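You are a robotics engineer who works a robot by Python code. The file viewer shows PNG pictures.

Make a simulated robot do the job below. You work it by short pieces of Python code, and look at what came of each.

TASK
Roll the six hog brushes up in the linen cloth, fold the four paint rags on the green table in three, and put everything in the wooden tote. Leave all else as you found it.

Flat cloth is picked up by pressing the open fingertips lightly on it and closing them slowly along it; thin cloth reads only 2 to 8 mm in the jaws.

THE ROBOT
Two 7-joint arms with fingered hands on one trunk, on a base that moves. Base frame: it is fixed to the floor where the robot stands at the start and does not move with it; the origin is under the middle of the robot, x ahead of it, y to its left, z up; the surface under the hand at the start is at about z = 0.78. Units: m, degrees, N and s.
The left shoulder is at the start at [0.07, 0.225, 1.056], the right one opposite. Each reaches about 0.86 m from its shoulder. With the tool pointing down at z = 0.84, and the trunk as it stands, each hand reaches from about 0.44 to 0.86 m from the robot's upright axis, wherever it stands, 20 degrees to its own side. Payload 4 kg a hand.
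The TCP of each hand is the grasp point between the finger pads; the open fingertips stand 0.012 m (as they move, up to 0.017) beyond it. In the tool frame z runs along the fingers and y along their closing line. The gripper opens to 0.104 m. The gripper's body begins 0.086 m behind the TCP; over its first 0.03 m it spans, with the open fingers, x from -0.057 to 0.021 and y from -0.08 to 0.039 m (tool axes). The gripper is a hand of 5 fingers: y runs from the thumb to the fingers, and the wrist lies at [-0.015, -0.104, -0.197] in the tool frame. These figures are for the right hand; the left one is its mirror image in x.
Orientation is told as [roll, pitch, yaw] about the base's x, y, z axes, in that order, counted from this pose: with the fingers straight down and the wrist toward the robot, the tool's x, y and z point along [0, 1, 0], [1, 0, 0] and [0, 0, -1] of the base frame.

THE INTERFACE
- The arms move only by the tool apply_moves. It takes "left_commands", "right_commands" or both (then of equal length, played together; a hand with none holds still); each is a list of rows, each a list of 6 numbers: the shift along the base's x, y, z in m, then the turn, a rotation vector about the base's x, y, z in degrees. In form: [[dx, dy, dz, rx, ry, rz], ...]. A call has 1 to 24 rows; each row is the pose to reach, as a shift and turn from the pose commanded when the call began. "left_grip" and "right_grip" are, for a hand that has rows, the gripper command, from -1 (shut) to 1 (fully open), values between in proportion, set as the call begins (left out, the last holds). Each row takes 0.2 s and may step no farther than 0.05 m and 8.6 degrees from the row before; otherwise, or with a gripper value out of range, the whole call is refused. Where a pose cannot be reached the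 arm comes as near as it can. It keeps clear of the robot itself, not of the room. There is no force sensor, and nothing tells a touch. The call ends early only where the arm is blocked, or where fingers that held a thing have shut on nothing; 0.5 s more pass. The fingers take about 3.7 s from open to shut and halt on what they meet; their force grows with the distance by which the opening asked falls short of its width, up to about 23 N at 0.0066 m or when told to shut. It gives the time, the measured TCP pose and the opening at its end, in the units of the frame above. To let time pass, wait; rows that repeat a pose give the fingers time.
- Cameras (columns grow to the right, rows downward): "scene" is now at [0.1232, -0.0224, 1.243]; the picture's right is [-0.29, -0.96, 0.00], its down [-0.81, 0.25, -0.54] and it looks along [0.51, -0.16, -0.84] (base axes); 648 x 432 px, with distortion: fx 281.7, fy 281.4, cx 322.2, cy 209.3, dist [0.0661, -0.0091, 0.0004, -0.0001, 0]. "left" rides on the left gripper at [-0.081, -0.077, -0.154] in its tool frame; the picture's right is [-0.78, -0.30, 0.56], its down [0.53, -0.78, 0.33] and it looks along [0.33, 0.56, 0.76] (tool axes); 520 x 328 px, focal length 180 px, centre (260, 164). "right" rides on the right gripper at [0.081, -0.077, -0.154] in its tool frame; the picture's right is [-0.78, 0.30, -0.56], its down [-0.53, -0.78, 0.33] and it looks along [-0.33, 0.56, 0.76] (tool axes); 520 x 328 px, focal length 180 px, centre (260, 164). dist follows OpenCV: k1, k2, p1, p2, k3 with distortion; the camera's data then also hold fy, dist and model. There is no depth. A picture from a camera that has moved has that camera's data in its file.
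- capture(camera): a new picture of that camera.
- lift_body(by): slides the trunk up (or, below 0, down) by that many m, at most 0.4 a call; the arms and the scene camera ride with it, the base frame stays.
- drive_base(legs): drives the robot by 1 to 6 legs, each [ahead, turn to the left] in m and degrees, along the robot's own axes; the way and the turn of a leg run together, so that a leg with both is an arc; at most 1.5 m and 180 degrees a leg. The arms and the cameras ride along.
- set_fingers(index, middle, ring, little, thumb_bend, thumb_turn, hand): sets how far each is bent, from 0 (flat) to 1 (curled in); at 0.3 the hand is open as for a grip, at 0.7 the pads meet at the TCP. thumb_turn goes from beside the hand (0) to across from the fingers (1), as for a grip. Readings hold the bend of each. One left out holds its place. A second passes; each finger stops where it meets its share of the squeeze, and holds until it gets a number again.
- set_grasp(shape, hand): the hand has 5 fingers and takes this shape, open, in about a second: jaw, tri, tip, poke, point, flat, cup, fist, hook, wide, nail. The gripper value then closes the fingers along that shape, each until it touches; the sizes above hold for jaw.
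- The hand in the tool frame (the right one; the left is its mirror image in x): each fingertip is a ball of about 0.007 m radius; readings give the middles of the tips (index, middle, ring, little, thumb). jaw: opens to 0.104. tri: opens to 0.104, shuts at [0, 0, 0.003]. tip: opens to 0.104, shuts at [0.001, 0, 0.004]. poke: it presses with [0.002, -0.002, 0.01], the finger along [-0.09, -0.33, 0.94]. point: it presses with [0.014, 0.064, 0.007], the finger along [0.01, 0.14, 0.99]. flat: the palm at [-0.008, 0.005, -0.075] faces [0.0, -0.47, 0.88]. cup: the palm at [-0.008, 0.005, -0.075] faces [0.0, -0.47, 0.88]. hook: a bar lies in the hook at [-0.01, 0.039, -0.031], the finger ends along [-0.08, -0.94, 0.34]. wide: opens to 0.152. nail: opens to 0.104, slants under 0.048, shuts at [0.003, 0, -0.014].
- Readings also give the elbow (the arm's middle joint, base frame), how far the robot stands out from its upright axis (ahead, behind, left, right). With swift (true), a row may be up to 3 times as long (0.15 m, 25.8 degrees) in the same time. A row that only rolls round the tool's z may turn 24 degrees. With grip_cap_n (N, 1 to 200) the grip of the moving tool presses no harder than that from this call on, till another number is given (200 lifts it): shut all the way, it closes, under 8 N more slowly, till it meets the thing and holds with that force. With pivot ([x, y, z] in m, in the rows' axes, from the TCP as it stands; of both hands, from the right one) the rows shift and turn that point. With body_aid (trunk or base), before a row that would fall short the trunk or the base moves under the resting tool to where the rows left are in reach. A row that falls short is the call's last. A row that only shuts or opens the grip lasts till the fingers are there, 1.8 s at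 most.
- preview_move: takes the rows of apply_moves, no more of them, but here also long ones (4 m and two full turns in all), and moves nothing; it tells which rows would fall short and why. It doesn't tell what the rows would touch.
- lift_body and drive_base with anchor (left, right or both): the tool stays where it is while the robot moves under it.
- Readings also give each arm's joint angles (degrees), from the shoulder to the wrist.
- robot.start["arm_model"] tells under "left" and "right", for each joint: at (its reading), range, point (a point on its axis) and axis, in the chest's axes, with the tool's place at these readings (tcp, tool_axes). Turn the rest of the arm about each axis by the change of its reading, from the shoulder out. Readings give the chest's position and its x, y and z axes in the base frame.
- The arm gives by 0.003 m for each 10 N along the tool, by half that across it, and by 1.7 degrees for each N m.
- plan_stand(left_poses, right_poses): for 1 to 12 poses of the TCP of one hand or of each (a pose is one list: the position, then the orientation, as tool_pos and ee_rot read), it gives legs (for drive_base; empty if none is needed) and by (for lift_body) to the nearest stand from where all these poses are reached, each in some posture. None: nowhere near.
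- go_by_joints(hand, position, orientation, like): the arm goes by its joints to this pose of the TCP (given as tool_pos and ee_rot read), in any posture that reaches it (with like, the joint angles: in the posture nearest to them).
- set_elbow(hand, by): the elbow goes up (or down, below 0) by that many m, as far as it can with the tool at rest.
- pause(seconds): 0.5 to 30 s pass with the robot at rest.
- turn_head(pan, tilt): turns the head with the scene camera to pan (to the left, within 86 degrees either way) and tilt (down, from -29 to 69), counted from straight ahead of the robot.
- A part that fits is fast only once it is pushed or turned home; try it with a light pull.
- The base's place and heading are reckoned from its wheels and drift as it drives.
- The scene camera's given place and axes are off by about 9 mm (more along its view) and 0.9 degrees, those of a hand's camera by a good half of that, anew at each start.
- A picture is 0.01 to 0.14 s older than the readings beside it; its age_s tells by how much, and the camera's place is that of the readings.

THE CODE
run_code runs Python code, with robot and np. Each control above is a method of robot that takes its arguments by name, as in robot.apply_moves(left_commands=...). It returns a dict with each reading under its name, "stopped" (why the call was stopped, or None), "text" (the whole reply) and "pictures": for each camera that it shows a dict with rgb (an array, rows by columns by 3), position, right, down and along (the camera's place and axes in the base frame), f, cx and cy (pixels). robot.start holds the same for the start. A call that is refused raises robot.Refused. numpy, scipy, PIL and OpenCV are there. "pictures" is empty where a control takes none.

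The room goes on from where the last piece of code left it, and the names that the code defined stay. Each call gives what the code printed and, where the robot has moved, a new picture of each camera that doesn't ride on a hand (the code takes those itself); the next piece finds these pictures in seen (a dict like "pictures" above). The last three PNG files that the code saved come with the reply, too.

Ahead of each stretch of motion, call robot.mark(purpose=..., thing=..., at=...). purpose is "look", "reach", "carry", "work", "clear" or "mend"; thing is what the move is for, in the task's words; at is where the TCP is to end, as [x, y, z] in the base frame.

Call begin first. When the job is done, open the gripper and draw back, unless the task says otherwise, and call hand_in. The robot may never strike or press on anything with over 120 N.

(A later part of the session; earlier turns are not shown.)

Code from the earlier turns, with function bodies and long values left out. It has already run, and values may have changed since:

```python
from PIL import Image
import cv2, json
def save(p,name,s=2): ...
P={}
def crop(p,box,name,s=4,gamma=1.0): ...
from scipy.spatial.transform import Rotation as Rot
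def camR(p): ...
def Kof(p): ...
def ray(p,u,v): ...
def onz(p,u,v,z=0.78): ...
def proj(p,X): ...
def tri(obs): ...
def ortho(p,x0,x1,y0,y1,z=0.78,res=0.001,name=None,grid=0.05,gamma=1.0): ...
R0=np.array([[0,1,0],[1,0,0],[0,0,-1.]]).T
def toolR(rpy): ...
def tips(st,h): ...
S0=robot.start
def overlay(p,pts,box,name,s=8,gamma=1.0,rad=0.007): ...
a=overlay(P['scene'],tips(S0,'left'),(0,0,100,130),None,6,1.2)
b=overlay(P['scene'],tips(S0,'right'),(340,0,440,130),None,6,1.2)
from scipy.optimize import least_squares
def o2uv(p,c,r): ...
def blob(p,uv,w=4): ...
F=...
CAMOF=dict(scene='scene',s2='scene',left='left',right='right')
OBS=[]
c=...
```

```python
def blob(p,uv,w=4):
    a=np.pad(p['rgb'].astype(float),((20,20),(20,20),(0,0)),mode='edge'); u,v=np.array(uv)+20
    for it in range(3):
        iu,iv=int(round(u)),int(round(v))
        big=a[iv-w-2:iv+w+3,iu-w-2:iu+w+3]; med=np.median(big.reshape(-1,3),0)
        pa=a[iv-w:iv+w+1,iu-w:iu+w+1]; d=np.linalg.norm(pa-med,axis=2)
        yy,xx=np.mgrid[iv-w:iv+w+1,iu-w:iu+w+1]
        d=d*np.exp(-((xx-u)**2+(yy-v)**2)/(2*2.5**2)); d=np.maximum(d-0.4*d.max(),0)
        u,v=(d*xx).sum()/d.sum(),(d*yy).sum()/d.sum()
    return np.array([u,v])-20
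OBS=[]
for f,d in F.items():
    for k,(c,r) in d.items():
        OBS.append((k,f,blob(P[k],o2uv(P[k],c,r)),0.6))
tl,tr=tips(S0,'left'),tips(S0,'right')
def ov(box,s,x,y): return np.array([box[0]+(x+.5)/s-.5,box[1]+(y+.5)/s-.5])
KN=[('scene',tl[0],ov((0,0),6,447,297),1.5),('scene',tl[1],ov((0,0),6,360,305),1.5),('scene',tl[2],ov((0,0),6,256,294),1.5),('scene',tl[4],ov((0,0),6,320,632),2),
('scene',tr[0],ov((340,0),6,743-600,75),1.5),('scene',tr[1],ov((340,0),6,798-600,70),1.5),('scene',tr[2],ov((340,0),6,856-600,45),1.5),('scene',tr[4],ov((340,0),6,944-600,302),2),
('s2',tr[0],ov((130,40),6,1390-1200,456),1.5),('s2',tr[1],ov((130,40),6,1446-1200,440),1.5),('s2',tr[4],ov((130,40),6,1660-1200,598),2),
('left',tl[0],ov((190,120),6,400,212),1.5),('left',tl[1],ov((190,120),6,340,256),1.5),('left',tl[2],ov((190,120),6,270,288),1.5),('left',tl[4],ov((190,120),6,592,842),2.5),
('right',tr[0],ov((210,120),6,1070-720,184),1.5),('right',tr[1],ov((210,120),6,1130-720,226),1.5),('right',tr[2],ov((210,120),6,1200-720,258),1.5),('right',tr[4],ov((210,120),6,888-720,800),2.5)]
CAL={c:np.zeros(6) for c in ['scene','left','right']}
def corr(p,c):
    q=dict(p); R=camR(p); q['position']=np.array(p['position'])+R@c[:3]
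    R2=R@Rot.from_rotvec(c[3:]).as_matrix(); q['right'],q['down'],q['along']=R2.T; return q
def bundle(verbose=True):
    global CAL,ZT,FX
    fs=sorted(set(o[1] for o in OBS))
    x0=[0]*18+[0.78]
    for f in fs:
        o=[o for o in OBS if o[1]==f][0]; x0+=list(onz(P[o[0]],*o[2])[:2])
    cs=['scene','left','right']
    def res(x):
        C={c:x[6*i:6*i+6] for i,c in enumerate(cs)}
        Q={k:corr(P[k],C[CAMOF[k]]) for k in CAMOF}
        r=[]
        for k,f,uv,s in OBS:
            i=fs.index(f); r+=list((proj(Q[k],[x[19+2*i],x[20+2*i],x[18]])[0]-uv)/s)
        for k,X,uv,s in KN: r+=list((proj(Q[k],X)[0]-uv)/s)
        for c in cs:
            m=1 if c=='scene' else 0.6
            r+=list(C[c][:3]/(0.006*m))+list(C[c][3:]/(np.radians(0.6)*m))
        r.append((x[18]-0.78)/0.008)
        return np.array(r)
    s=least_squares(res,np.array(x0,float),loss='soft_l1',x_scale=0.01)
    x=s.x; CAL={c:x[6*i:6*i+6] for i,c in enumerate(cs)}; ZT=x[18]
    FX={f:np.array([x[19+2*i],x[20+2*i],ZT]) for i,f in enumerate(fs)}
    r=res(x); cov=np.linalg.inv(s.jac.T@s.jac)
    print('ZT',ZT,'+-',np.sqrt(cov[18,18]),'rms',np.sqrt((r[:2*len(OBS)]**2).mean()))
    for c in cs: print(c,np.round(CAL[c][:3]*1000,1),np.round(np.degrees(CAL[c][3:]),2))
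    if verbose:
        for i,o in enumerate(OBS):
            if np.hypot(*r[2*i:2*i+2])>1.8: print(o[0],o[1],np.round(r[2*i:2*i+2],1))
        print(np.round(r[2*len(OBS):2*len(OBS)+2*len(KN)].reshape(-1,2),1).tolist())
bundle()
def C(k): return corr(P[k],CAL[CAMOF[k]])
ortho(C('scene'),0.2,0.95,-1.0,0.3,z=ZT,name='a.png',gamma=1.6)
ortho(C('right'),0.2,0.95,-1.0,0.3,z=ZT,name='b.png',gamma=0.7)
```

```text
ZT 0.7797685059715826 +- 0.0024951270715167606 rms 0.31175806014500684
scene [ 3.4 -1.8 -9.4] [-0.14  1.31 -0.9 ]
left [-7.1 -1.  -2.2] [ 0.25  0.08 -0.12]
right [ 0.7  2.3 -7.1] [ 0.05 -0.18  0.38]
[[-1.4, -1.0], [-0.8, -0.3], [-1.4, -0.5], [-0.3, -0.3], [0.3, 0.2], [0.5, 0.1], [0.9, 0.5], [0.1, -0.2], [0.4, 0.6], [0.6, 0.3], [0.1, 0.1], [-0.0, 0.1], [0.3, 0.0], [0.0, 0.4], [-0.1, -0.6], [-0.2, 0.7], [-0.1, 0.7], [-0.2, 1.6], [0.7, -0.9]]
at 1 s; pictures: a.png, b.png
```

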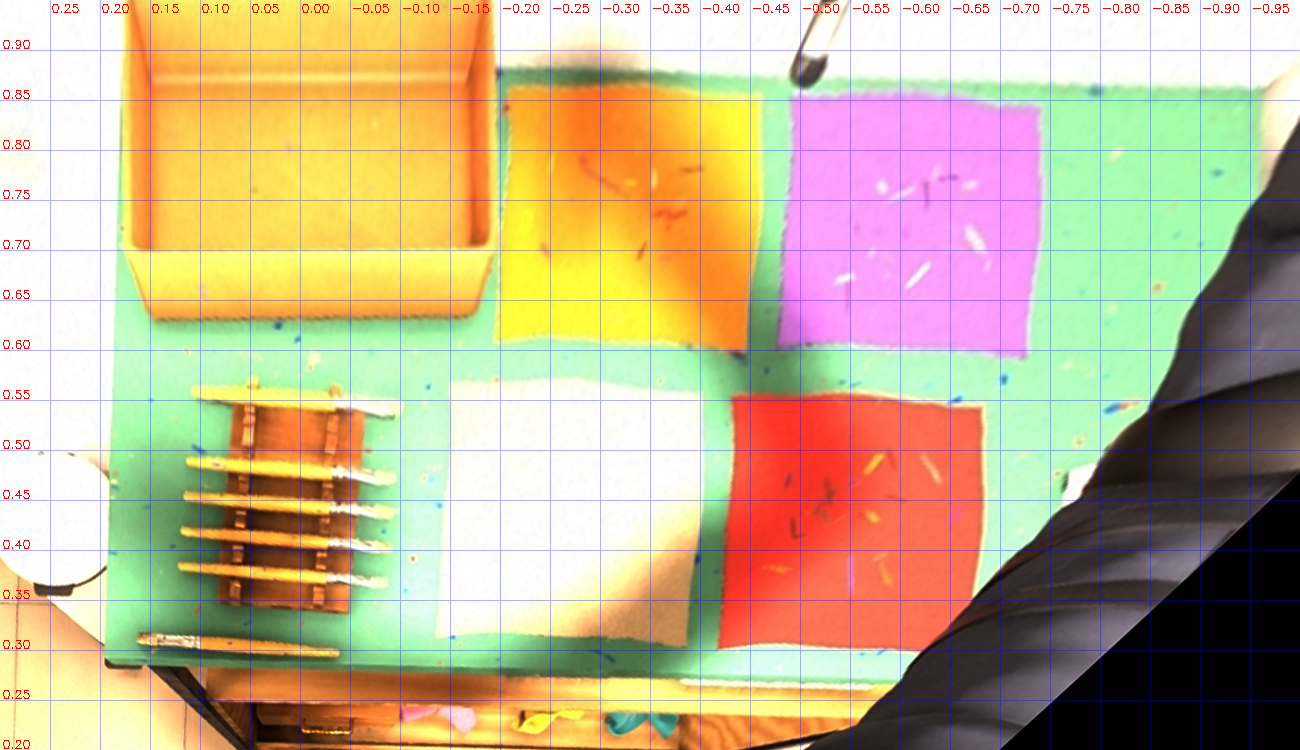

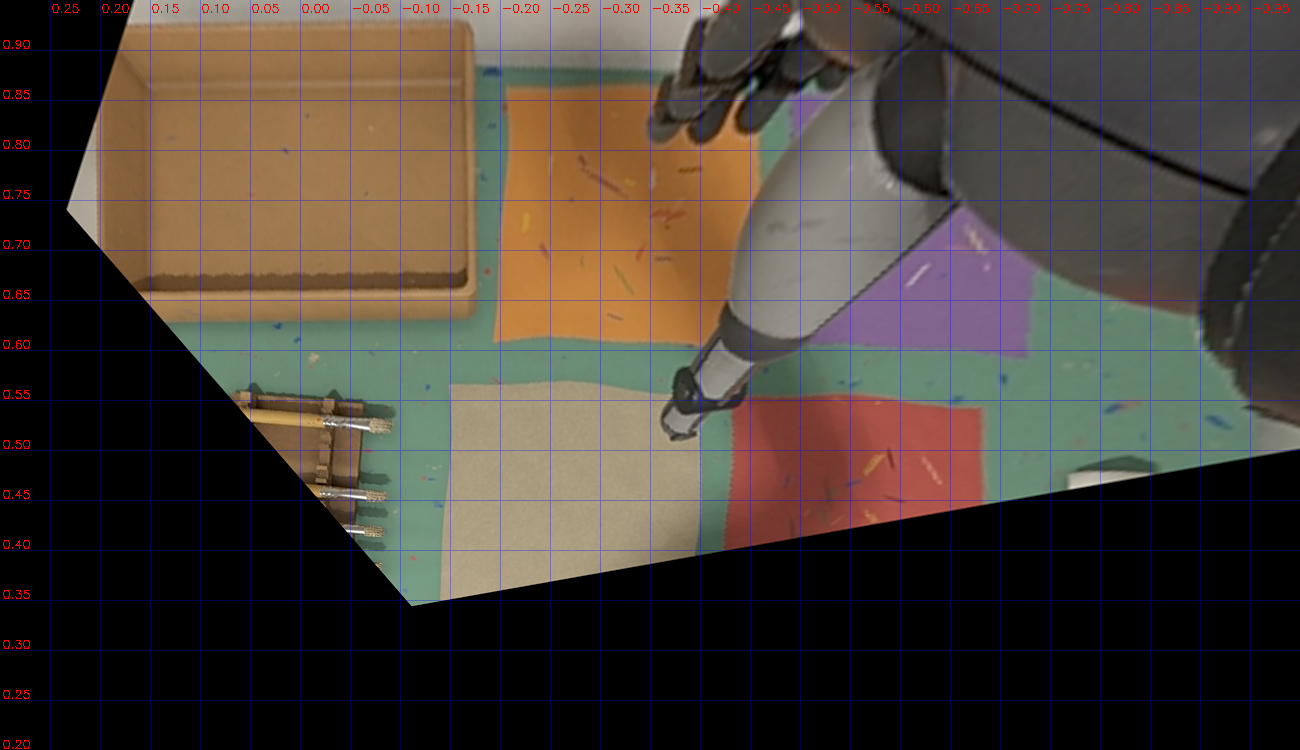

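```python
cs,cl,cr_,cs2=C('scene'),C('left'),C('right'),C('s2')
def h2(x,y): return ((x+.5)/2-.5,(y+.5)/2-.5)
def a6(x,y): return tuple(ov((140,140),6,x,y))
sc_h=[a6(326,207),a6(322,368),a6(321,457),a6(319,553),a6(316,658)]
lf_h=[h2(728,401),h2(771,474),h2(795,519),h2(823,567),h2(855,623)]
for a,b in zip(sc_h,lf_h):
    X,e=tri([(cs,*a),(cl,*b)]); print('handle end',X.round(4),e)
sc_f=[a6(745,150),a6(776,298),a6(790,380),a6(806,468),a6(822,566)]
for a,b in zip(sc_f,[h2(903,334),h2(983,411),h2(1034,461)]):
    X,e=tri([(cs,*a),(cl,*b)]); print('ferrule L',X.round(4),e)
for a,b in zip(sc_f,[h2(113,337),h2(16,414)]):
    X,e=tri([(cs,*a),(cr_,*b)]); print('ferrule R',X.round(4),e)
sc_t=[a6(928,123),a6(958,272),a6(986,351),a6(997,439),a6(1016,533)]
for a,b in zip(sc_t,[h2(201,380),h2(119,458),h2(69,507),h2(11,562)]):
    X,e=tri([(cs,*a),(cr_,*b)]); print('tip',X.round(4),e)
print('loose',[onz(cs,*a6(*q),0.786).round(4) for q in [(165,937),(412,885),(917,778)]])
print('tote FR',tri([(cs,*h2(628,216)),(cl,*h2(987,113)),(cr_,*h2(368,316))]))
print('tote BR',tri([(cs,*h2(579,104)),(cl,*h2(779,26)),(cr_,*h2(458,183))]))
print('tote BL',tri([(cs,*h2(313,137)),(cl,*h2(549,213))]))
print('tote FL',tri([(cs,*h2(316,267)),(cl,*h2(625,339))]))
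overlay(P['left'],[],(350,130,520,328),'a.png',6,0.55);
overlay(P['right'],[],(0,100,170,328),'b.png',5,0.7);
overlay(P['right'],[],(310,280,420,328),'c.png',10,0.8);
```

```text
handle end [0.5355 0.0998 0.8048] [array([ 0.5, -0.3]), array([-0.4,  0.5])]
handle end [0.4703 0.105  0.8049] [array([ 0.7, -0.4]), array([-0.6,  0.6])]
handle end [0.4374 0.1083 0.8044] [array([ 0.2, -0.1]), array([-0.2,  0.2])]
handle end [0.4053 0.111  0.8029] [array([ 0.4, -0.2]), array([-0.3,  0.3])]
handle end [0.3723 0.1141 0.8014] [array([ 0.4, -0.2]), array([-0.4,  0.4])]
ferrule L [ 0.5246 -0.0351  0.8039] [array([-0.,  0.]), array([ 0., -0.])]
ferrule L [ 0.4596 -0.0325  0.8037] [array([-0.1,  0.1]), array([ 0.2, -0.2])]
ferrule L [ 0.4257 -0.0303  0.8051] [array([-0.2,  0.2]), array([ 0.4, -0.3])]
ferrule R [ 0.5239 -0.0344  0.8056] [array([-0.4, -0.2]), array([0.4, 0.6])]
ferrule R [ 0.4589 -0.0319  0.8058] [array([-0.5, -0.2]), array([0.6, 0.7])]
tip [ 0.5217 -0.0976  0.8032] [array([-0.7, -0.2]), array([0.6, 0.8])]
tip [ 0.4553 -0.0919  0.8027] [array([-0.4, -0.1]), array([0.4, 0.5])]
tip [ 0.4216 -0.0914  0.8041] [array([-0.9, -0.2]), array([1. , 1.1])]
tip [ 0.3895 -0.0873  0.8016] [array([-0.4, -0.1]), array([0.5, 0.5])]
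loose [array([0.3099, 0.1604, 0.786 ]), array([0.305 , 0.0989, 0.786 ]), array([ 0.2949, -0.0385,  0.786 ])]
tote FR (array([ 0.6340281 , -0.17357041,  0.83246069]), [array([-0.3,  0.2]), array([1.3, 0.4]), array([ 0.6, -0.7])])
tote BR (array([ 0.86307158, -0.17194566,  0.83347081]), [array([-0.6, -0.1]), array([-0.2, -0.9]), array([-0.1,  1. ])])
tote BL (array([0.85014867, 0.14990996, 0.83879132]), [array([-0.3,  0.2]), array([ 0.1, -0.3])])
tote FL (array([0.62450866, 0.14780759, 0.84166347]), [array([ 0.7, -0.3]), array([-0.4,  0.5])])
at 1 s; pictures: a.png, b.png, c.png
```

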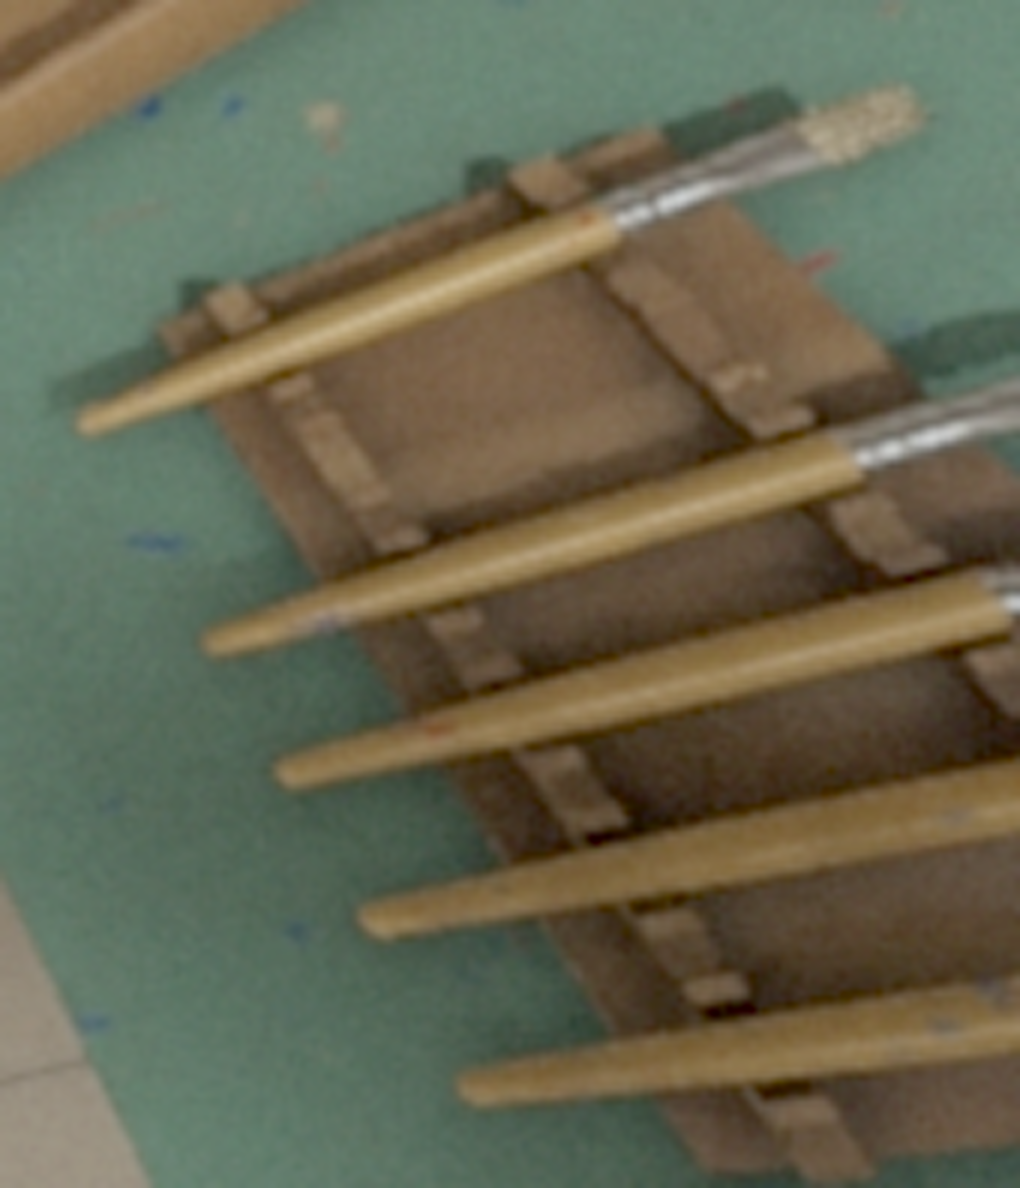

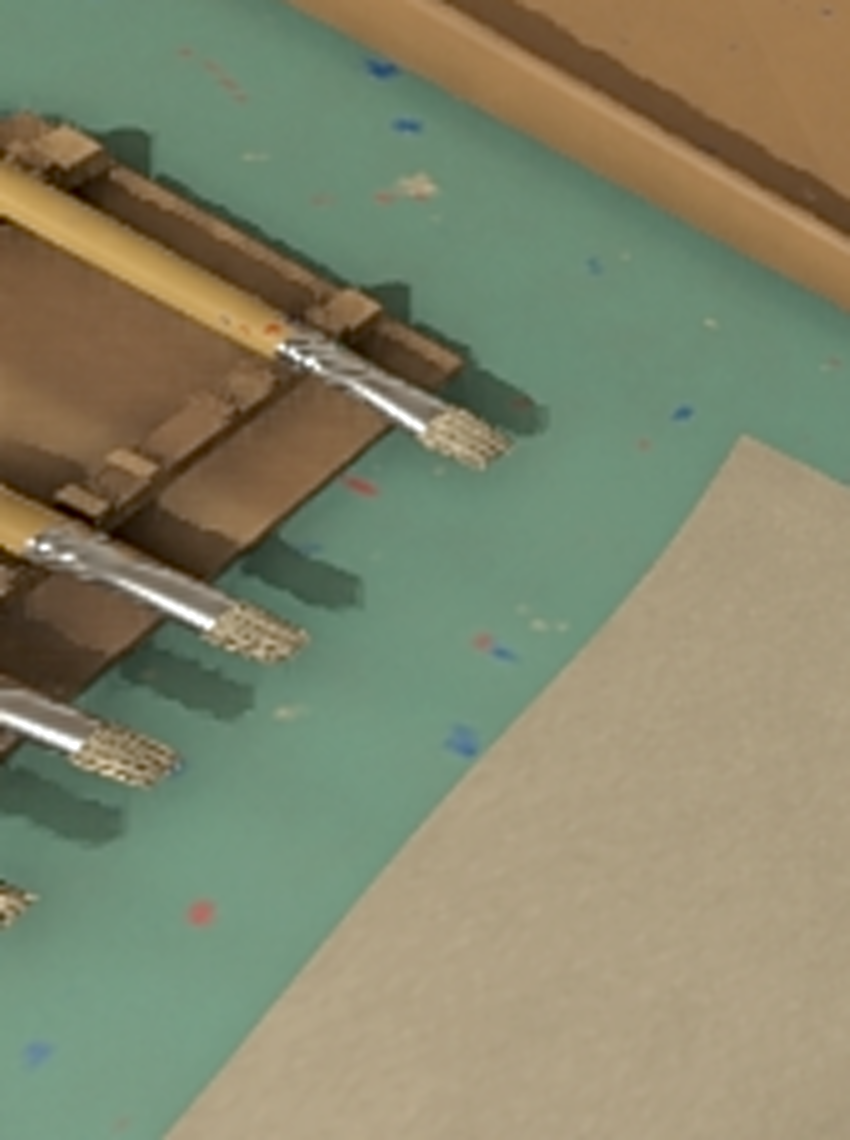

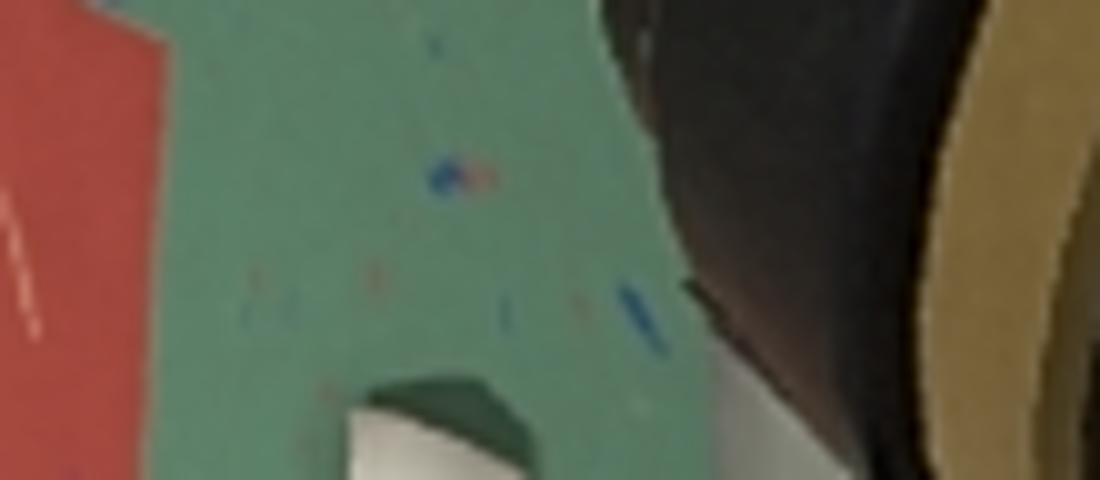

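```python
print('cab foot',onz(cl,*h2(487,650),0),onz(cl,*h2(462,490),0))
print('bin foot',onz(cl,*h2(625,505),0.02))
print('skirting left',onz(cs,*h2(0,558),0),onz(cs,*h2(160,535),0))
print('leg foot',onz(cs,*h2(505,703),0), onz(cs,*h2(990,562),0))
print('skirt right',onz(cs,*h2(1040,610),0),onz(cs,*h2(1010,575),0))
print('door bottom',onz(cs2,*h2(1140,772),0),onz(cs2,*h2(1290,860),0))
for z in (0.1,0.2,0.3): print('base front',z,[onz(cs,*h2(*q),z).round(3) for q in [(610,677),(480,775),(745,725)]])
AM=S0['arm_model']
def fk(h,q,full=False):
    m=AM[h]; T=np.eye(4); pts=[]
    for i in range(7):
        a=np.array(m['axis'][i]); a/=np.linalg.norm(a); p=np.array(m['point'][i])
        pts.append((T[:3,:3]@p+T[:3,3],T[:3,:3]@a))
        R=Rot.from_rotvec(a*np.radians(q[i]-m['at'][i])).as_matrix()
        M=np.eye(4); M[:3,:3]=R; M[:3,3]=p-R@p; T=T@M
    pos=T[:3,:3]@np.array(m['tcp'])+T[:3,3]; Rr=T[:3,:3]@np.array(m['tool_axes']).T
    return (pos,Rr,pts) if full else (pos,Rr)
def ik(h,pos,R,q0=None,it=120):
    m=AM[h]; rg=np.array(m['range']); q=np.array(q0 if q0 is not None else m['at'],float); qn=q.copy()
    for k in range(it):
        p,Rr,pts=fk(h,q,True)
        e=np.r_[pos-p,0.3*Rot.from_matrix(R@Rr.T).as_rotvec()]
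        if np.linalg.norm(e)<3e-4: break
        J=np.array([np.r_[np.cross(a,p-o),0.3*a] for o,a in pts]).T
        w=np.clip(np.minimum(q-rg[:,0],rg[:,1]-q)/20,0.02,1)
        dq=w*(J.T@np.linalg.solve((J*w)@J.T+1e-4*np.eye(6),e))
        dq=np.degrees(dq); dq*=min(1,10/np.abs(dq).max()); q=np.clip(q+dq,rg[:,0]+2,rg[:,1]-2)
    return q,np.linalg.norm(e),pts[3][0]
def test(h,pos,rpy,base=(0,0,0),zc=1.0564):
    Rb=Rot.from_euler('z',base[2],degrees=True).as_matrix()
    return ik(h,Rb.T@(np.array(pos)-[base[0],base[1],zc]),Rb.T@toolR(rpy))
for zc in (1.056,1.156,1.256):
    print('zc',zc)
    for y in (-0.05,0.1,0.25,0.42):
        print(' y',y,[ (x,int(test('left',[x,y,0.79],[0,0,0],zc=zc)[1]*1000)) for x in (0.3,0.35,0.4,0.5,0.7,0.75,0.8,0.84)])
```

```text
cab foot [0.33460952 1.13545207 0.        ] [0.83305031 1.10811748 0.        ]
bin foot [0.55895762 0.49519252 0.02      ]
skirting left [0.90984349 1.10532071 0.        ] [0.87223959 0.81924839 0.        ]
leg foot [0.31408271 0.16512702 0.        ] [ 0.28757034 -0.926702    0.        ]
skirt right [ 0.16956256 -0.9633045   0.        ] [ 0.25063527 -0.9506382   0.        ]
door bottom [-0.44810784 -0.95488875  0.        ] [-0.65939306 -0.97117442  0.        ]
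base front 0.1 [array([ 0.283, -0.041,  0.1  ]), array([0.205, 0.206, 0.1  ]), array([ 0.14 , -0.251,  0.1  ])]
base front 0.2 [array([ 0.269, -0.039,  0.2  ]), array([0.198, 0.186, 0.2  ]), array([ 0.139, -0.232,  0.2  ])]
base front 0.3 [array([ 0.255, -0.038,  0.3  ]), array([0.19 , 0.166, 0.3  ]), array([ 0.137, -0.212,  0.3  ])]
zc 1.056
 y -0.05 [(0.3, 0), (0.35, 0), (0.4, 0), (0.5, 0), (0.7, 0), (0.75, 0), (0.8, 34), (0.84, 67)]
 y 0.1 [(0.3, 104), (0.35, 44), (0.4, 0), (0.5, 0), (0.7, 0), (0.75, 0), (0.8, 0), (0.84, 32)]
 y 0.25 [(0.3, 211), (0.35, 100), (0.4, 13), (0.5, 0), (0.7, 0), (0.75, 0), (0.8, 0), (0.84, 26)]
 y 0.42 [(0.3, 0), (0.35, 0), (0.4, 0), (0.5, 0), (0.7, 0), (0.75, 0), (0.8, 34), (0.84, 52)]
zc 1.156
 y -0.05 [(0.3, 0), (0.35, 0), (0.4, 0), (0.5, 0), (0.7, 0), (0.75, 11), (0.8, 51), (0.84, 84)]
 y 0.1 [(0.3, 15), (0.35, 0), (0.4, 0), (0.5, 0), (0.7, 0), (0.75, 0), (0.8, 39), (0.84, 50)]
 y 0.25 [(0.3, 63), (0.35, 0), (0.4, 0), (0.5, 0), (0.7, 0), (0.75, 0), (0.8, 7), (0.84, 43)]
 y 0.42 [(0.3, 0), (0.35, 0), (0.4, 0), (0.5, 0), (0.7, 0), (0.75, 0), (0.8, 36), (0.84, 70)]
zc 1.256
 y -0.05 [(0.3, 0), (0.35, 0), (0.4, 0), (0.5, 0), (0.7, 3), (0.75, 42), (0.8, 83), (0.84, 115)]
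 y 0.1 [(0.3, 0), (0.35, 0), (0.4, 0), (0.5, 0), (0.7, 0), (0.75, 3), (0.8, 46), (0.84, 82)]
 y 0.25 [(0.3, 0), (0.35, 0), (0.4, 0), (0.5, 0), (0.7, 0), (0.75, 0), (0.8, 39), (0.84, 75)]
 y 0.42 [(0.3, 0), (0.35, 0), (0.4, 0), (0.5, 0), (0.7, 0), (0.75, 32), (0.8, 66), (0.84, 101)]
at 1 s; pictures: none, as the robot has not moved
```

```python
robot.mark(purpose='look',thing='room for the base',at=[0.5518,-0.2608,1.0245])
r=robot.turn_head(pan=85,tilt=25)
p=robot.capture(camera='scene')['pictures']['scene']; P['s3']=p
```

```text
at 4 s; pictures: scene
```

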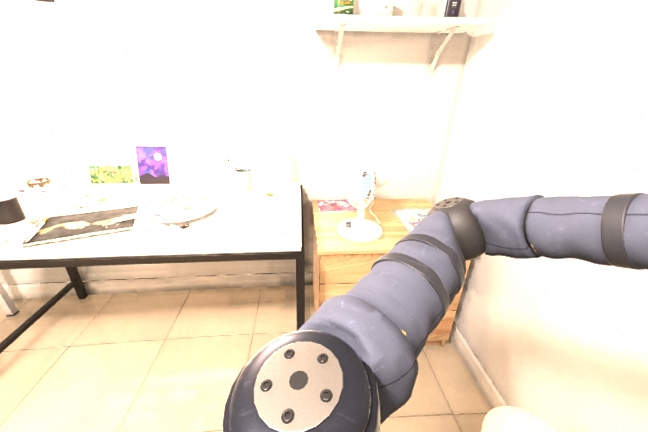

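```python
ST=r
def pv(targets,base=(0,0,0),dz=0,full=False):
    Rb=Rot.from_euler('z',base[2],degrees=True).as_matrix(); kw={}
    for h,lst in targets.items():
        p0=np.array(ST[h+'_tool_pos']); Rr=toolR(ST[h+'_ee_rot']); rows=[]
        for pos,rpy in lst:
            p=Rb.T@(np.array(pos)-[base[0],base[1],dz]); R=Rb.T@toolR(rpy)
            rows.append(list(p-p0)+list(Rot.from_matrix(R@Rr.T).as_rotvec(degrees=True)))
        kw[h+'_commands']=[[float(v) for v in x] for x in rows]
    o=robot.preview_move(**kw)
    return o if full else o['text']
B=(-0.03,-0.30,0)
for dz in (0.1,0.18):
    print(dz,pv({'left':[([0.524,0.01,0.804],[0,0,-4]),([0.36,0.02,0.804],[0,0,-4]),([0.303,0.06,0.79],[0,0,-4]),([0.303,0.06,0.86],[0,0,-4]),([0.37,-0.27,0.80],[0,0,-2])],
     'right':[([0.5,-0.62,1.0],[0,0,20])]*5},B,dz))
    print(dz,pv({'left':[([0.33,-0.16,0.9],[0,0,0]),([0.33,-0.16,0.79],[0,0,0]),([0.45,-0.16,0.79],[0,0,0])],'right':[([0.33,-0.375,0.9],[0,0,0]),([0.33,-0.375,0.79],[0,0,0]),([0.45,-0.375,0.79],[0,0,0])]},B,dz))
```

```text
0.1 left hand would fall short: row 5 (row 5: joint 4 at its end (1 is at the shoulder); short by 0.318 m and 2.0 degrees; another posture of the arm reaches the last pose; with body_aid the robot looks for a place from which the rows are in reach)
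left fingertips at the last pose, as now bent (base frame): [[0.458, 0.022, 0.697], [0.459, 0.039, 0.696], [0.461, 0.056, 0.7], [0.458, 0.071, 0.719], [0.341, 0.032, 0.698]]
right fingertips at the last pose, as now bent (base frame): [[0.582, -0.294, 0.897], [0.589, -0.31, 0.896], [0.595, -0.326, 0.9], [0.598, -0.341, 0.919], [0.474, -0.34, 0.898]]
0.1 left hand would fall short: row 1, 2 (row 1: joint 4 at its end (1 is at the shoulder); short by 0.07 m and 0.0 degrees; another posture of the arm reaches the last pose; with body_aid the robot looks for a place from which the rows are in reach)
left fingertips at the last pose, as now bent (base frame): [[0.538, 0.134, 0.687], [0.539, 0.151, 0.686], [0.54, 0.168, 0.69], [0.537, 0.183, 0.709], [0.421, 0.14, 0.688]]
right fingertips at the last pose, as now bent (base frame): [[0.538, -0.069, 0.687], [0.539, -0.086, 0.686], [0.539, -0.103, 0.69], [0.537, -0.118, 0.709], [0.421, -0.075, 0.688]]
0.18 every row is in reach
left fingertips at the last pose, as now bent (base frame): [[0.458, 0.022, 0.617], [0.459, 0.039, 0.616], [0.461, 0.056, 0.62], [0.458, 0.071, 0.639], [0.341, 0.032, 0.618]]
right fingertips at the last pose, as now bent (base frame): [[0.582, -0.294, 0.817], [0.589, -0.31, 0.816], [0.595, -0.326, 0.82], [0.598, -0.341, 0.839], [0.474, -0.34, 0.818]]
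0.18 every row is in reach
left fingertips at the last pose, as now bent (base frame): [[0.538, 0.134, 0.607], [0.539, 0.151, 0.606], [0.54, 0.168, 0.61], [0.537, 0.183, 0.629], [0.421, 0.14, 0.608]]
right fingertips at the last pose, as now bent (base frame): [[0.538, -0.069, 0.607], [0.539, -0.086, 0.606], [0.539, -0.103, 0.61], [0.537, -0.118, 0.629], [0.421, -0.075, 0.608]]
at 4 s; pictures: scene
```

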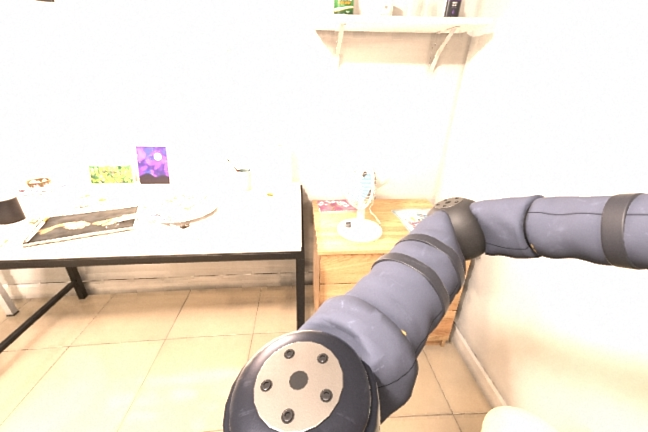

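```python
robot.mark(purpose='reach',thing='hog brushes',at=[0.43,-0.11,1.17])
r=robot.lift_body(by=0.15); print(r['stopped'])
r=robot.drive_base(legs=[[0,70],[-0.31,0],[0,-70]]); print(r['stopped'])
r=robot.turn_head(pan=0,tilt=58); ST=r; print(r['text'])
for c in ['scene','left','right']:
    P[c+'4']=robot.capture(camera=c)['pictures'][c]; save(P[c+'4'],c+'.png')
```

```text
None
None
time: 16.7
left_tool_pos: [0.4314, -0.1162, 1.1743]
left_ee_rot: [0.0, 0.0, -0.7]
left_grip_width: 0.1037
left_shape: jaw
left_bend: [0.3, 0.3, 0.3, 0.3, 0.3, 0.97]
left_fingertips: [[-0.006, 0.0579, 0.0021], [0.0109, 0.059, 0.0043], [0.0282, 0.0594, 0.0001], [0.0433, 0.0572, -0.0182], [0.0007, -0.0594, 0.0021]]
left_joint angles: [97.5, 46.3, -68.3, 110.6, 71.1, -96.4, 59.5]
left_elbow: [0.209, 0.158, 1.245]
right_tool_pos: [0.4426, -0.5564, 1.1747]
right_ee_rot: [0.0, 0.0, -0.8]
right_grip_width: 0.1037
right_shape: jaw
right_bend: [0.3, 0.3, 0.3, 0.3, 0.3, 0.97]
right_fingertips: [[0.0068, 0.0577, 0.0031], [-0.011, 0.0593, 0.0043], [-0.0285, 0.0584, 0.0008], [-0.0424, 0.057, -0.019], [0.0, -0.0595, 0.0021]]
right_joint angles: [79.8, 49.5, -44.7, 106.6, 63.8, -102.9, 42.2]
right_elbow: [0.182, -0.759, 1.181]
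trunk travel left (down, up): [-0.702, 0.238]
robot x, y, heading: [-0.1042, -0.2879, -0.6]
stands out: [0.63, 0.27, 0.52, 0.55]
chest position: [-0.1055, -0.2885, 1.2065]
chest axes: [[0.9999, -0.0133, -0.0002], [0.0133, 0.9999, 0.0], [0.0002, 0.0, 1.0]]
head pan, tilt: [0.1, 58.1]
at 17 s; pictures: scene, scene.png, left.png, right.png
```

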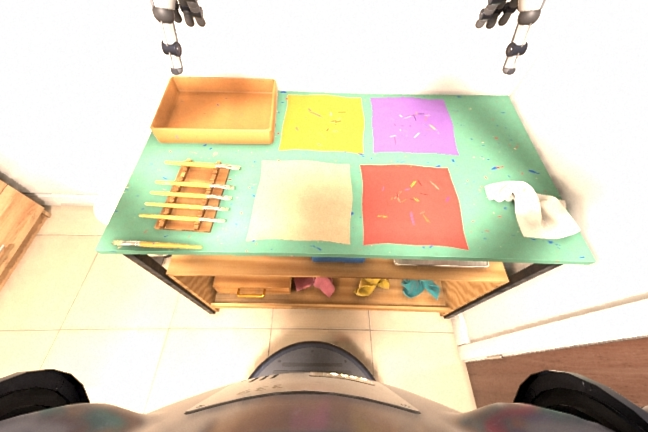

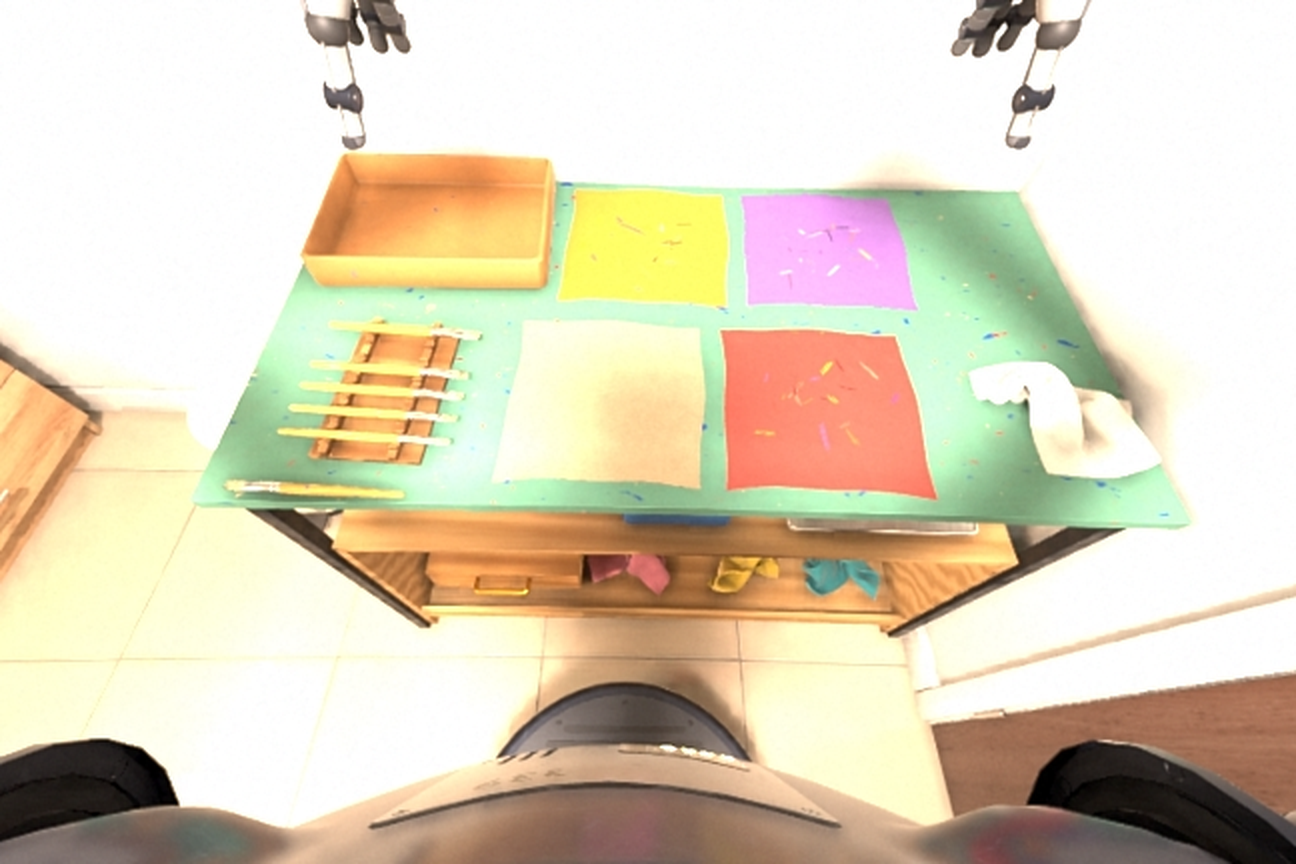

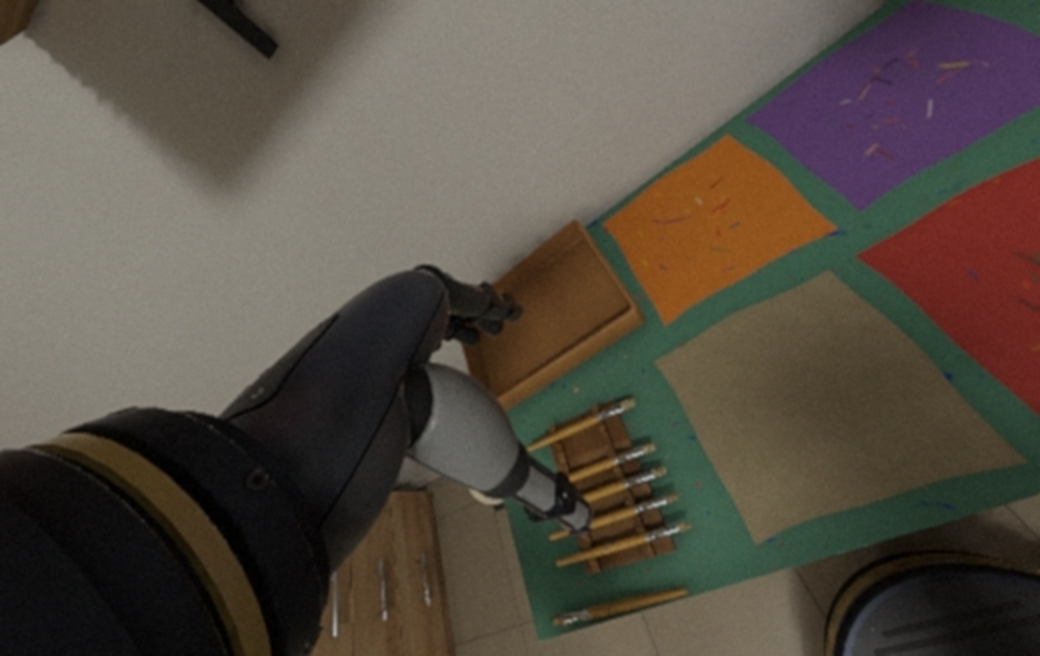

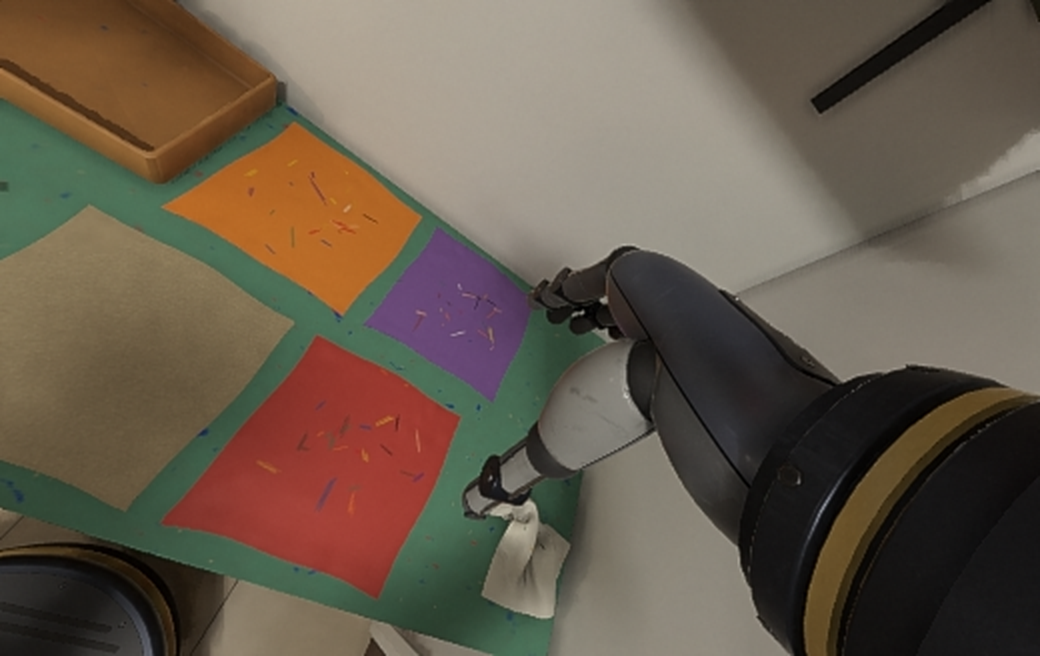

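```python
for c in ['scene','left','right']: CAMOF[c+'4']=c
ortho(C('scene4'),0.2,0.95,-1.0,0.3,z=ZT,name='a.png',gamma=1.6)
ortho(C('right4'),0.2,0.95,-1.0,0.3,z=ZT,name='b.png',gamma=0.7)
overlay(P['right4'],[],(220,235,300,320),'c.png',12,0.8);
print({f:(int((0.3-X[1])*1000),int((0.95-X[0])*1000)) for f,X in FX.items()})
```

```text
{'b1': (277, 325), 'b10': (1097, 86), 'b11': (452, 636), 'b12': (607, 656), 'b2': (296, 339), 'b3': (427, 386), 'b4': (438, 504), 'b5': (199, 449), 'b6': (1003, 378), 'b7': (1112, 408), 'b8': (951, 407), 'cr': (313, 357), 'o1': (544, 249), 'o2': (640, 251), 'o3': (688, 169), 'p1': (916, 275), 'r1': (412, 557), 'r2': (875, 461), 'r3': (872, 517)}
at 17 s; pictures: a.png, b.png, c.png
```

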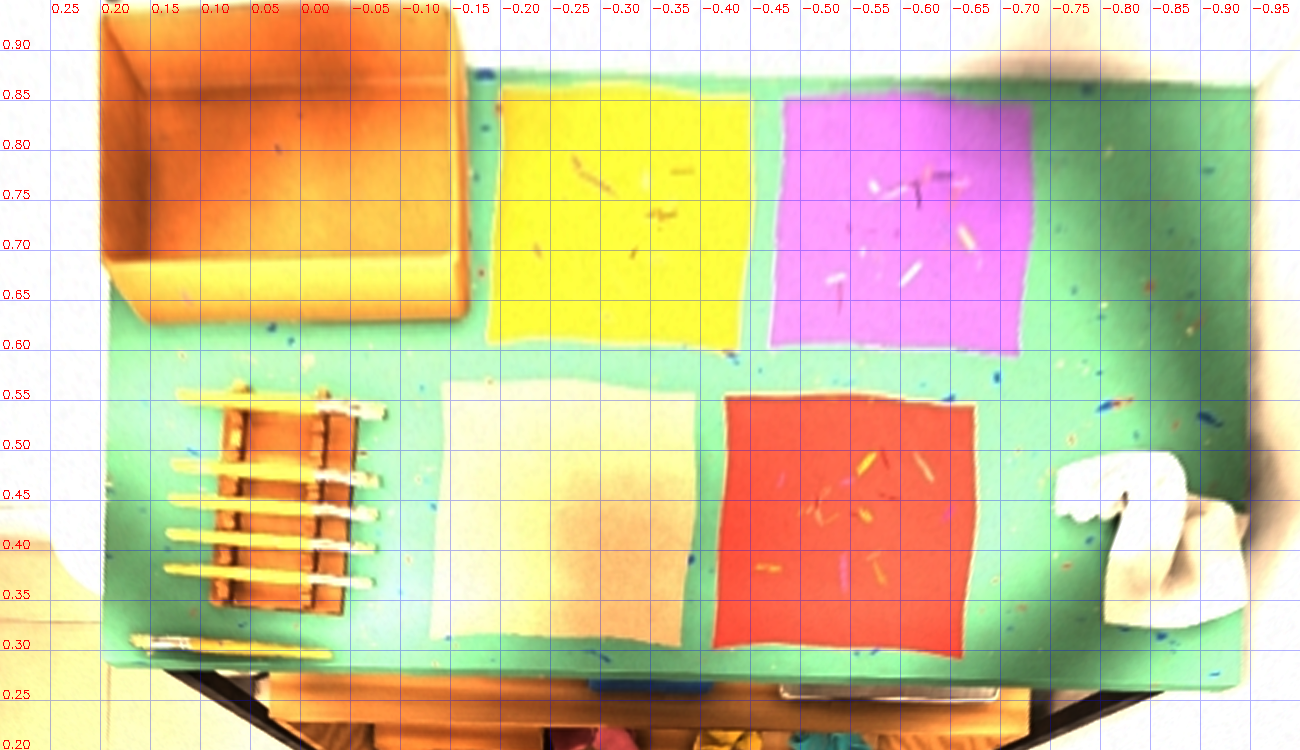

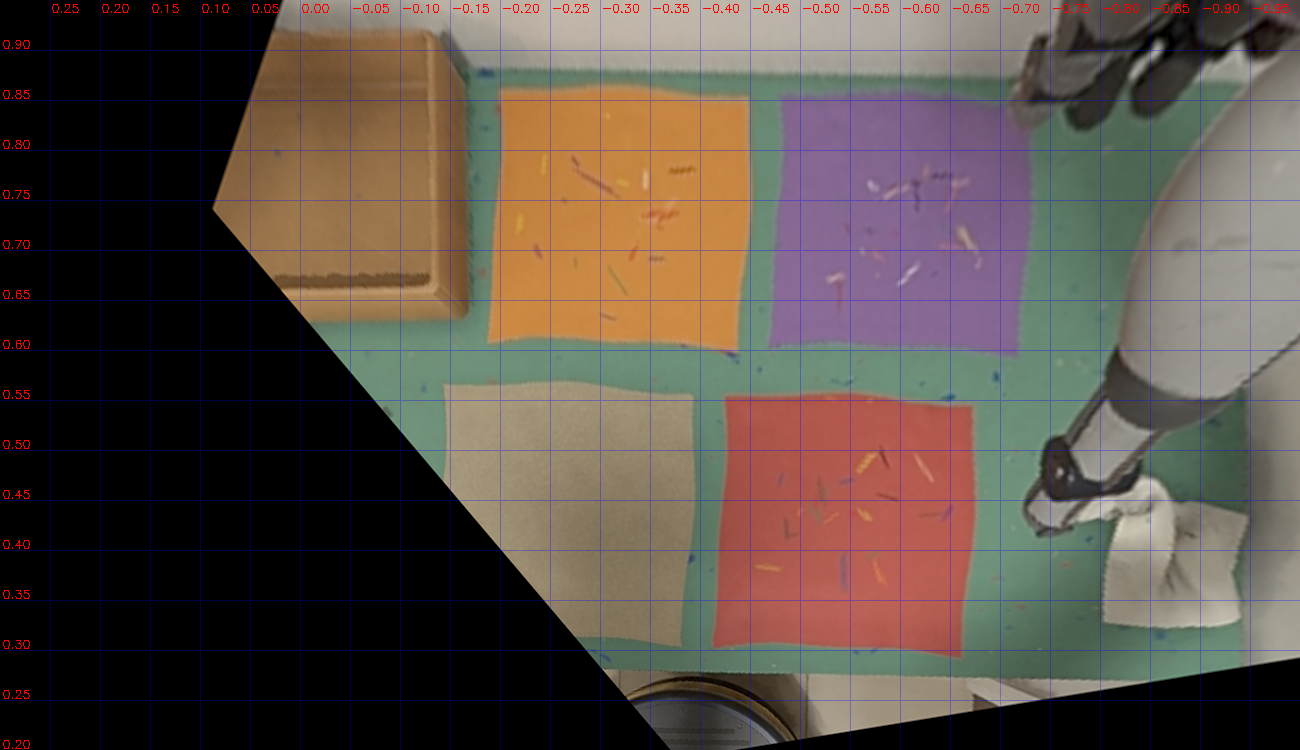

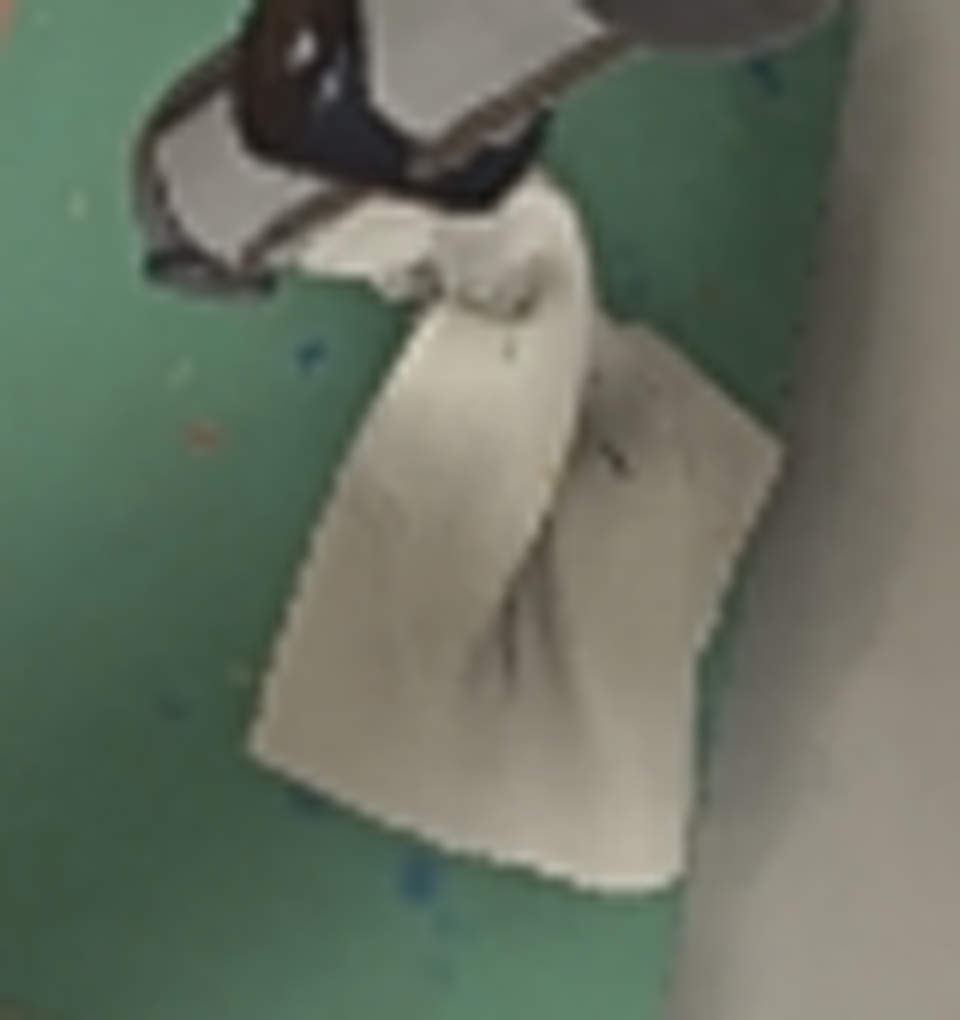

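```python
EP={k:0 for k in ['scene','s2','left','right']}; EP.update({c+'4':1 for c in ['scene','left','right']})
DR={0:np.zeros(3),1:np.zeros(3)}; CUR=1
def shift(p,d):
    q=dict(p); Rz=Rot.from_euler('z',d[2]).as_matrix()
    q['position']=Rz@np.array(p['position'])+[d[0],d[1],0]
    for k in ('right','down','along'): q[k]=Rz@np.array(p[k])
    return q
def C(k): return shift(corr(P[k],CAL[CAMOF[k]]),DR[EP[k]])
def bundle(verbose=True):
    global CAL,ZT,FX,DR
    fs=sorted(set(o[1] for o in OBS)); cs=['scene','left','right']; es=[e for e in sorted(DR) if e!=CUR]
    ks=sorted(set(o[0] for o in OBS)|set(o[0] for o in KN))
    x0=list(np.concatenate([CAL[c] for c in cs]))+[ZT]
    for f in fs:
        o=[o for o in OBS if o[1]==f][-1]; x0+=list(onz(C(o[0]),*o[2],ZT)[:2])
    n=len(x0)
    for e in es: x0+=list(DR[e])
    G={k:[i for i,o in enumerate(OBS) if o[0]==k] for k in ks}
    FI=np.array([fs.index(o[1]) for o in OBS]); UV=np.array([o[2] for o in OBS]); SG=np.array([o[3] for o in OBS])
    def res(x):
        Cc={c:x[6*i:6*i+6] for i,c in enumerate(cs)}; D={e:x[n+3*i:n+3*i+3] for i,e in enumerate(es)}; D[CUR]=np.zeros(3)
        Q0={k:corr(P[k],Cc[CAMOF[k]]) for k in ks}
        X=np.c_[x[19:n].reshape(-1,2),np.full(len(fs),x[18])]; ro=np.zeros((len(OBS),2))
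        for k in ks:
            if G[k]: ro[G[k]]=(proj(shift(Q0[k],D[EP[k]]),X[FI[G[k]]])-UV[G[k]])/SG[G[k],None]
        r=list(ro.ravel())
        for k,X,uv,s in KN: r+=list((proj(Q0[k],X)[0]-uv)/s)
        for c in cs:
            m=1 if c=='scene' else 0.6
            r+=list(Cc[c][:3]/(0.006*m))+list(Cc[c][3:]/(np.radians(0.6)*m))
        r.append((x[18]-0.78)/0.008)
        return np.array(r)
    s=least_squares(res,np.array(x0,float),loss='soft_l1',x_scale=0.01)
    x=s.x; CAL={c:x[6*i:6*i+6] for i,c in enumerate(cs)}; ZT=x[18]
    DR={e:x[n+3*i:n+3*i+3] for i,e in enumerate(es)}; DR[CUR]=np.zeros(3)
    FX={f:np.array([x[19+2*i],x[20+2*i],ZT]) for i,f in enumerate(fs)}
    r=res(x); cov=np.linalg.pinv(s.jac.T@s.jac)
    print('ZT %.4f +- %.4f rms %.2f n %d'%(ZT,np.sqrt(cov[18,18]),np.sqrt((r[:2*len(OBS)]**2).mean()),len(OBS)),{e:np.round(d,4).tolist() for e,d in DR.items()})
    for c in cs: print(c,np.round(CAL[c][:3]*1000,1),np.round(np.degrees(CAL[c][3:]),2))
    bad=[i for i in range(len(OBS)) if np.hypot(*r[2*i:2*i+2])>2.2]
    if verbose: print('bad',[(OBS[i][0],OBS[i][1],np.round(r[2*i:2*i+2],1).tolist()) for i in bad])
    return bad
def addobs(k,feats,off=(0,0,0),sig=0.6):
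    q=C(k)
    for f in feats:
        uv=proj(q,FX[f]+off)[0]; H,W=q['rgb'].shape[:2]
        if 4<uv[0]<W-4 and 4<uv[1]<H-4:
            b=blob(q,uv)
            if np.hypot(*(b-uv))<2.5: OBS.append((k,f,b,sig))
DR[0]=np.array([0,0.007,0]); off=np.array([0,0.007,0])
addobs('scene4',list(FX),off); addobs('right4',[f for f in FX if f not in('b7','b10')],off); addobs('left4',[f for f in FX if f not in ('b5',)],off)
for f,a,b in [('n1',(691,560),(691,559)),('n2',(1161,636),(1160,635)),('n3',(1209,420),(1209,420)),('n4',(485,75),(485,73)),('n5',(873,652),(873,651))]:
    OBS.append(('scene4',f,blob(P['scene4'],o2uv(C('scene4'),*a)),0.6))
    if f!='n3': OBS.append(('right4',f,blob(P['right4'],o2uv(C('right4'),*b)),0.6))
bad=bundle(); OBS=[o for i,o in enumerate(OBS) if i not in bad]; bundle()
def O3(keys,box,z,name,res=0.0004,grid=0.02):
    g=dict(scene=1.6,left=0.55,right=0.7)
    ims=[ortho(C(k),*box,z=z,res=res,grid=grid,gamma=g[CAMOF[k]]) for k in keys]
    Image.fromarray(np.hstack(ims)).save(name)
O3(['scene','left','left4'],(0.33,0.57,-0.11,0.13),0.804,'a.png')
O3(['scene','left4'],(0.24,0.36,-0.06,0.2),0.7855,'b.png',res=0.0003)
```

```text
ZT 0.7816 +- 0.0020 rms 0.57 n 107 {0: [-0.0021, 0.0017, 0.0057], 1: [0.0, 0.0, 0.0]}
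scene [ 3.8 -2.1 -9.4] [-0.18  1.29 -0.92]
left [-7.  -1.5 -4.6] [ 0.07  0.06 -0.07]
right [ 1.7  1.9 -7.4] [-0.15 -0.41  0.35]
bad [('scene', 'b12', [2.2, 0.6]), ('left4', 'b4', [-2.0, 1.2]), ('scene4', 'n2', [0.0, -4.6])]
ZT 0.7814 +- 0.0020 rms 0.41 n 104 {0: [-0.0019, 0.0022, 0.0054], 1: [0.0, 0.0, 0.0]}
scene [ 3.8 -2.  -9.2] [-0.15  1.28 -0.92]
left [-7.  -1.6 -4.5] [ 0.07  0.04 -0.1 ]
right [ 1.6  2.1 -7.4] [-0.08 -0.38  0.34]
bad []
at 17 s; pictures: a.png, b.png
```

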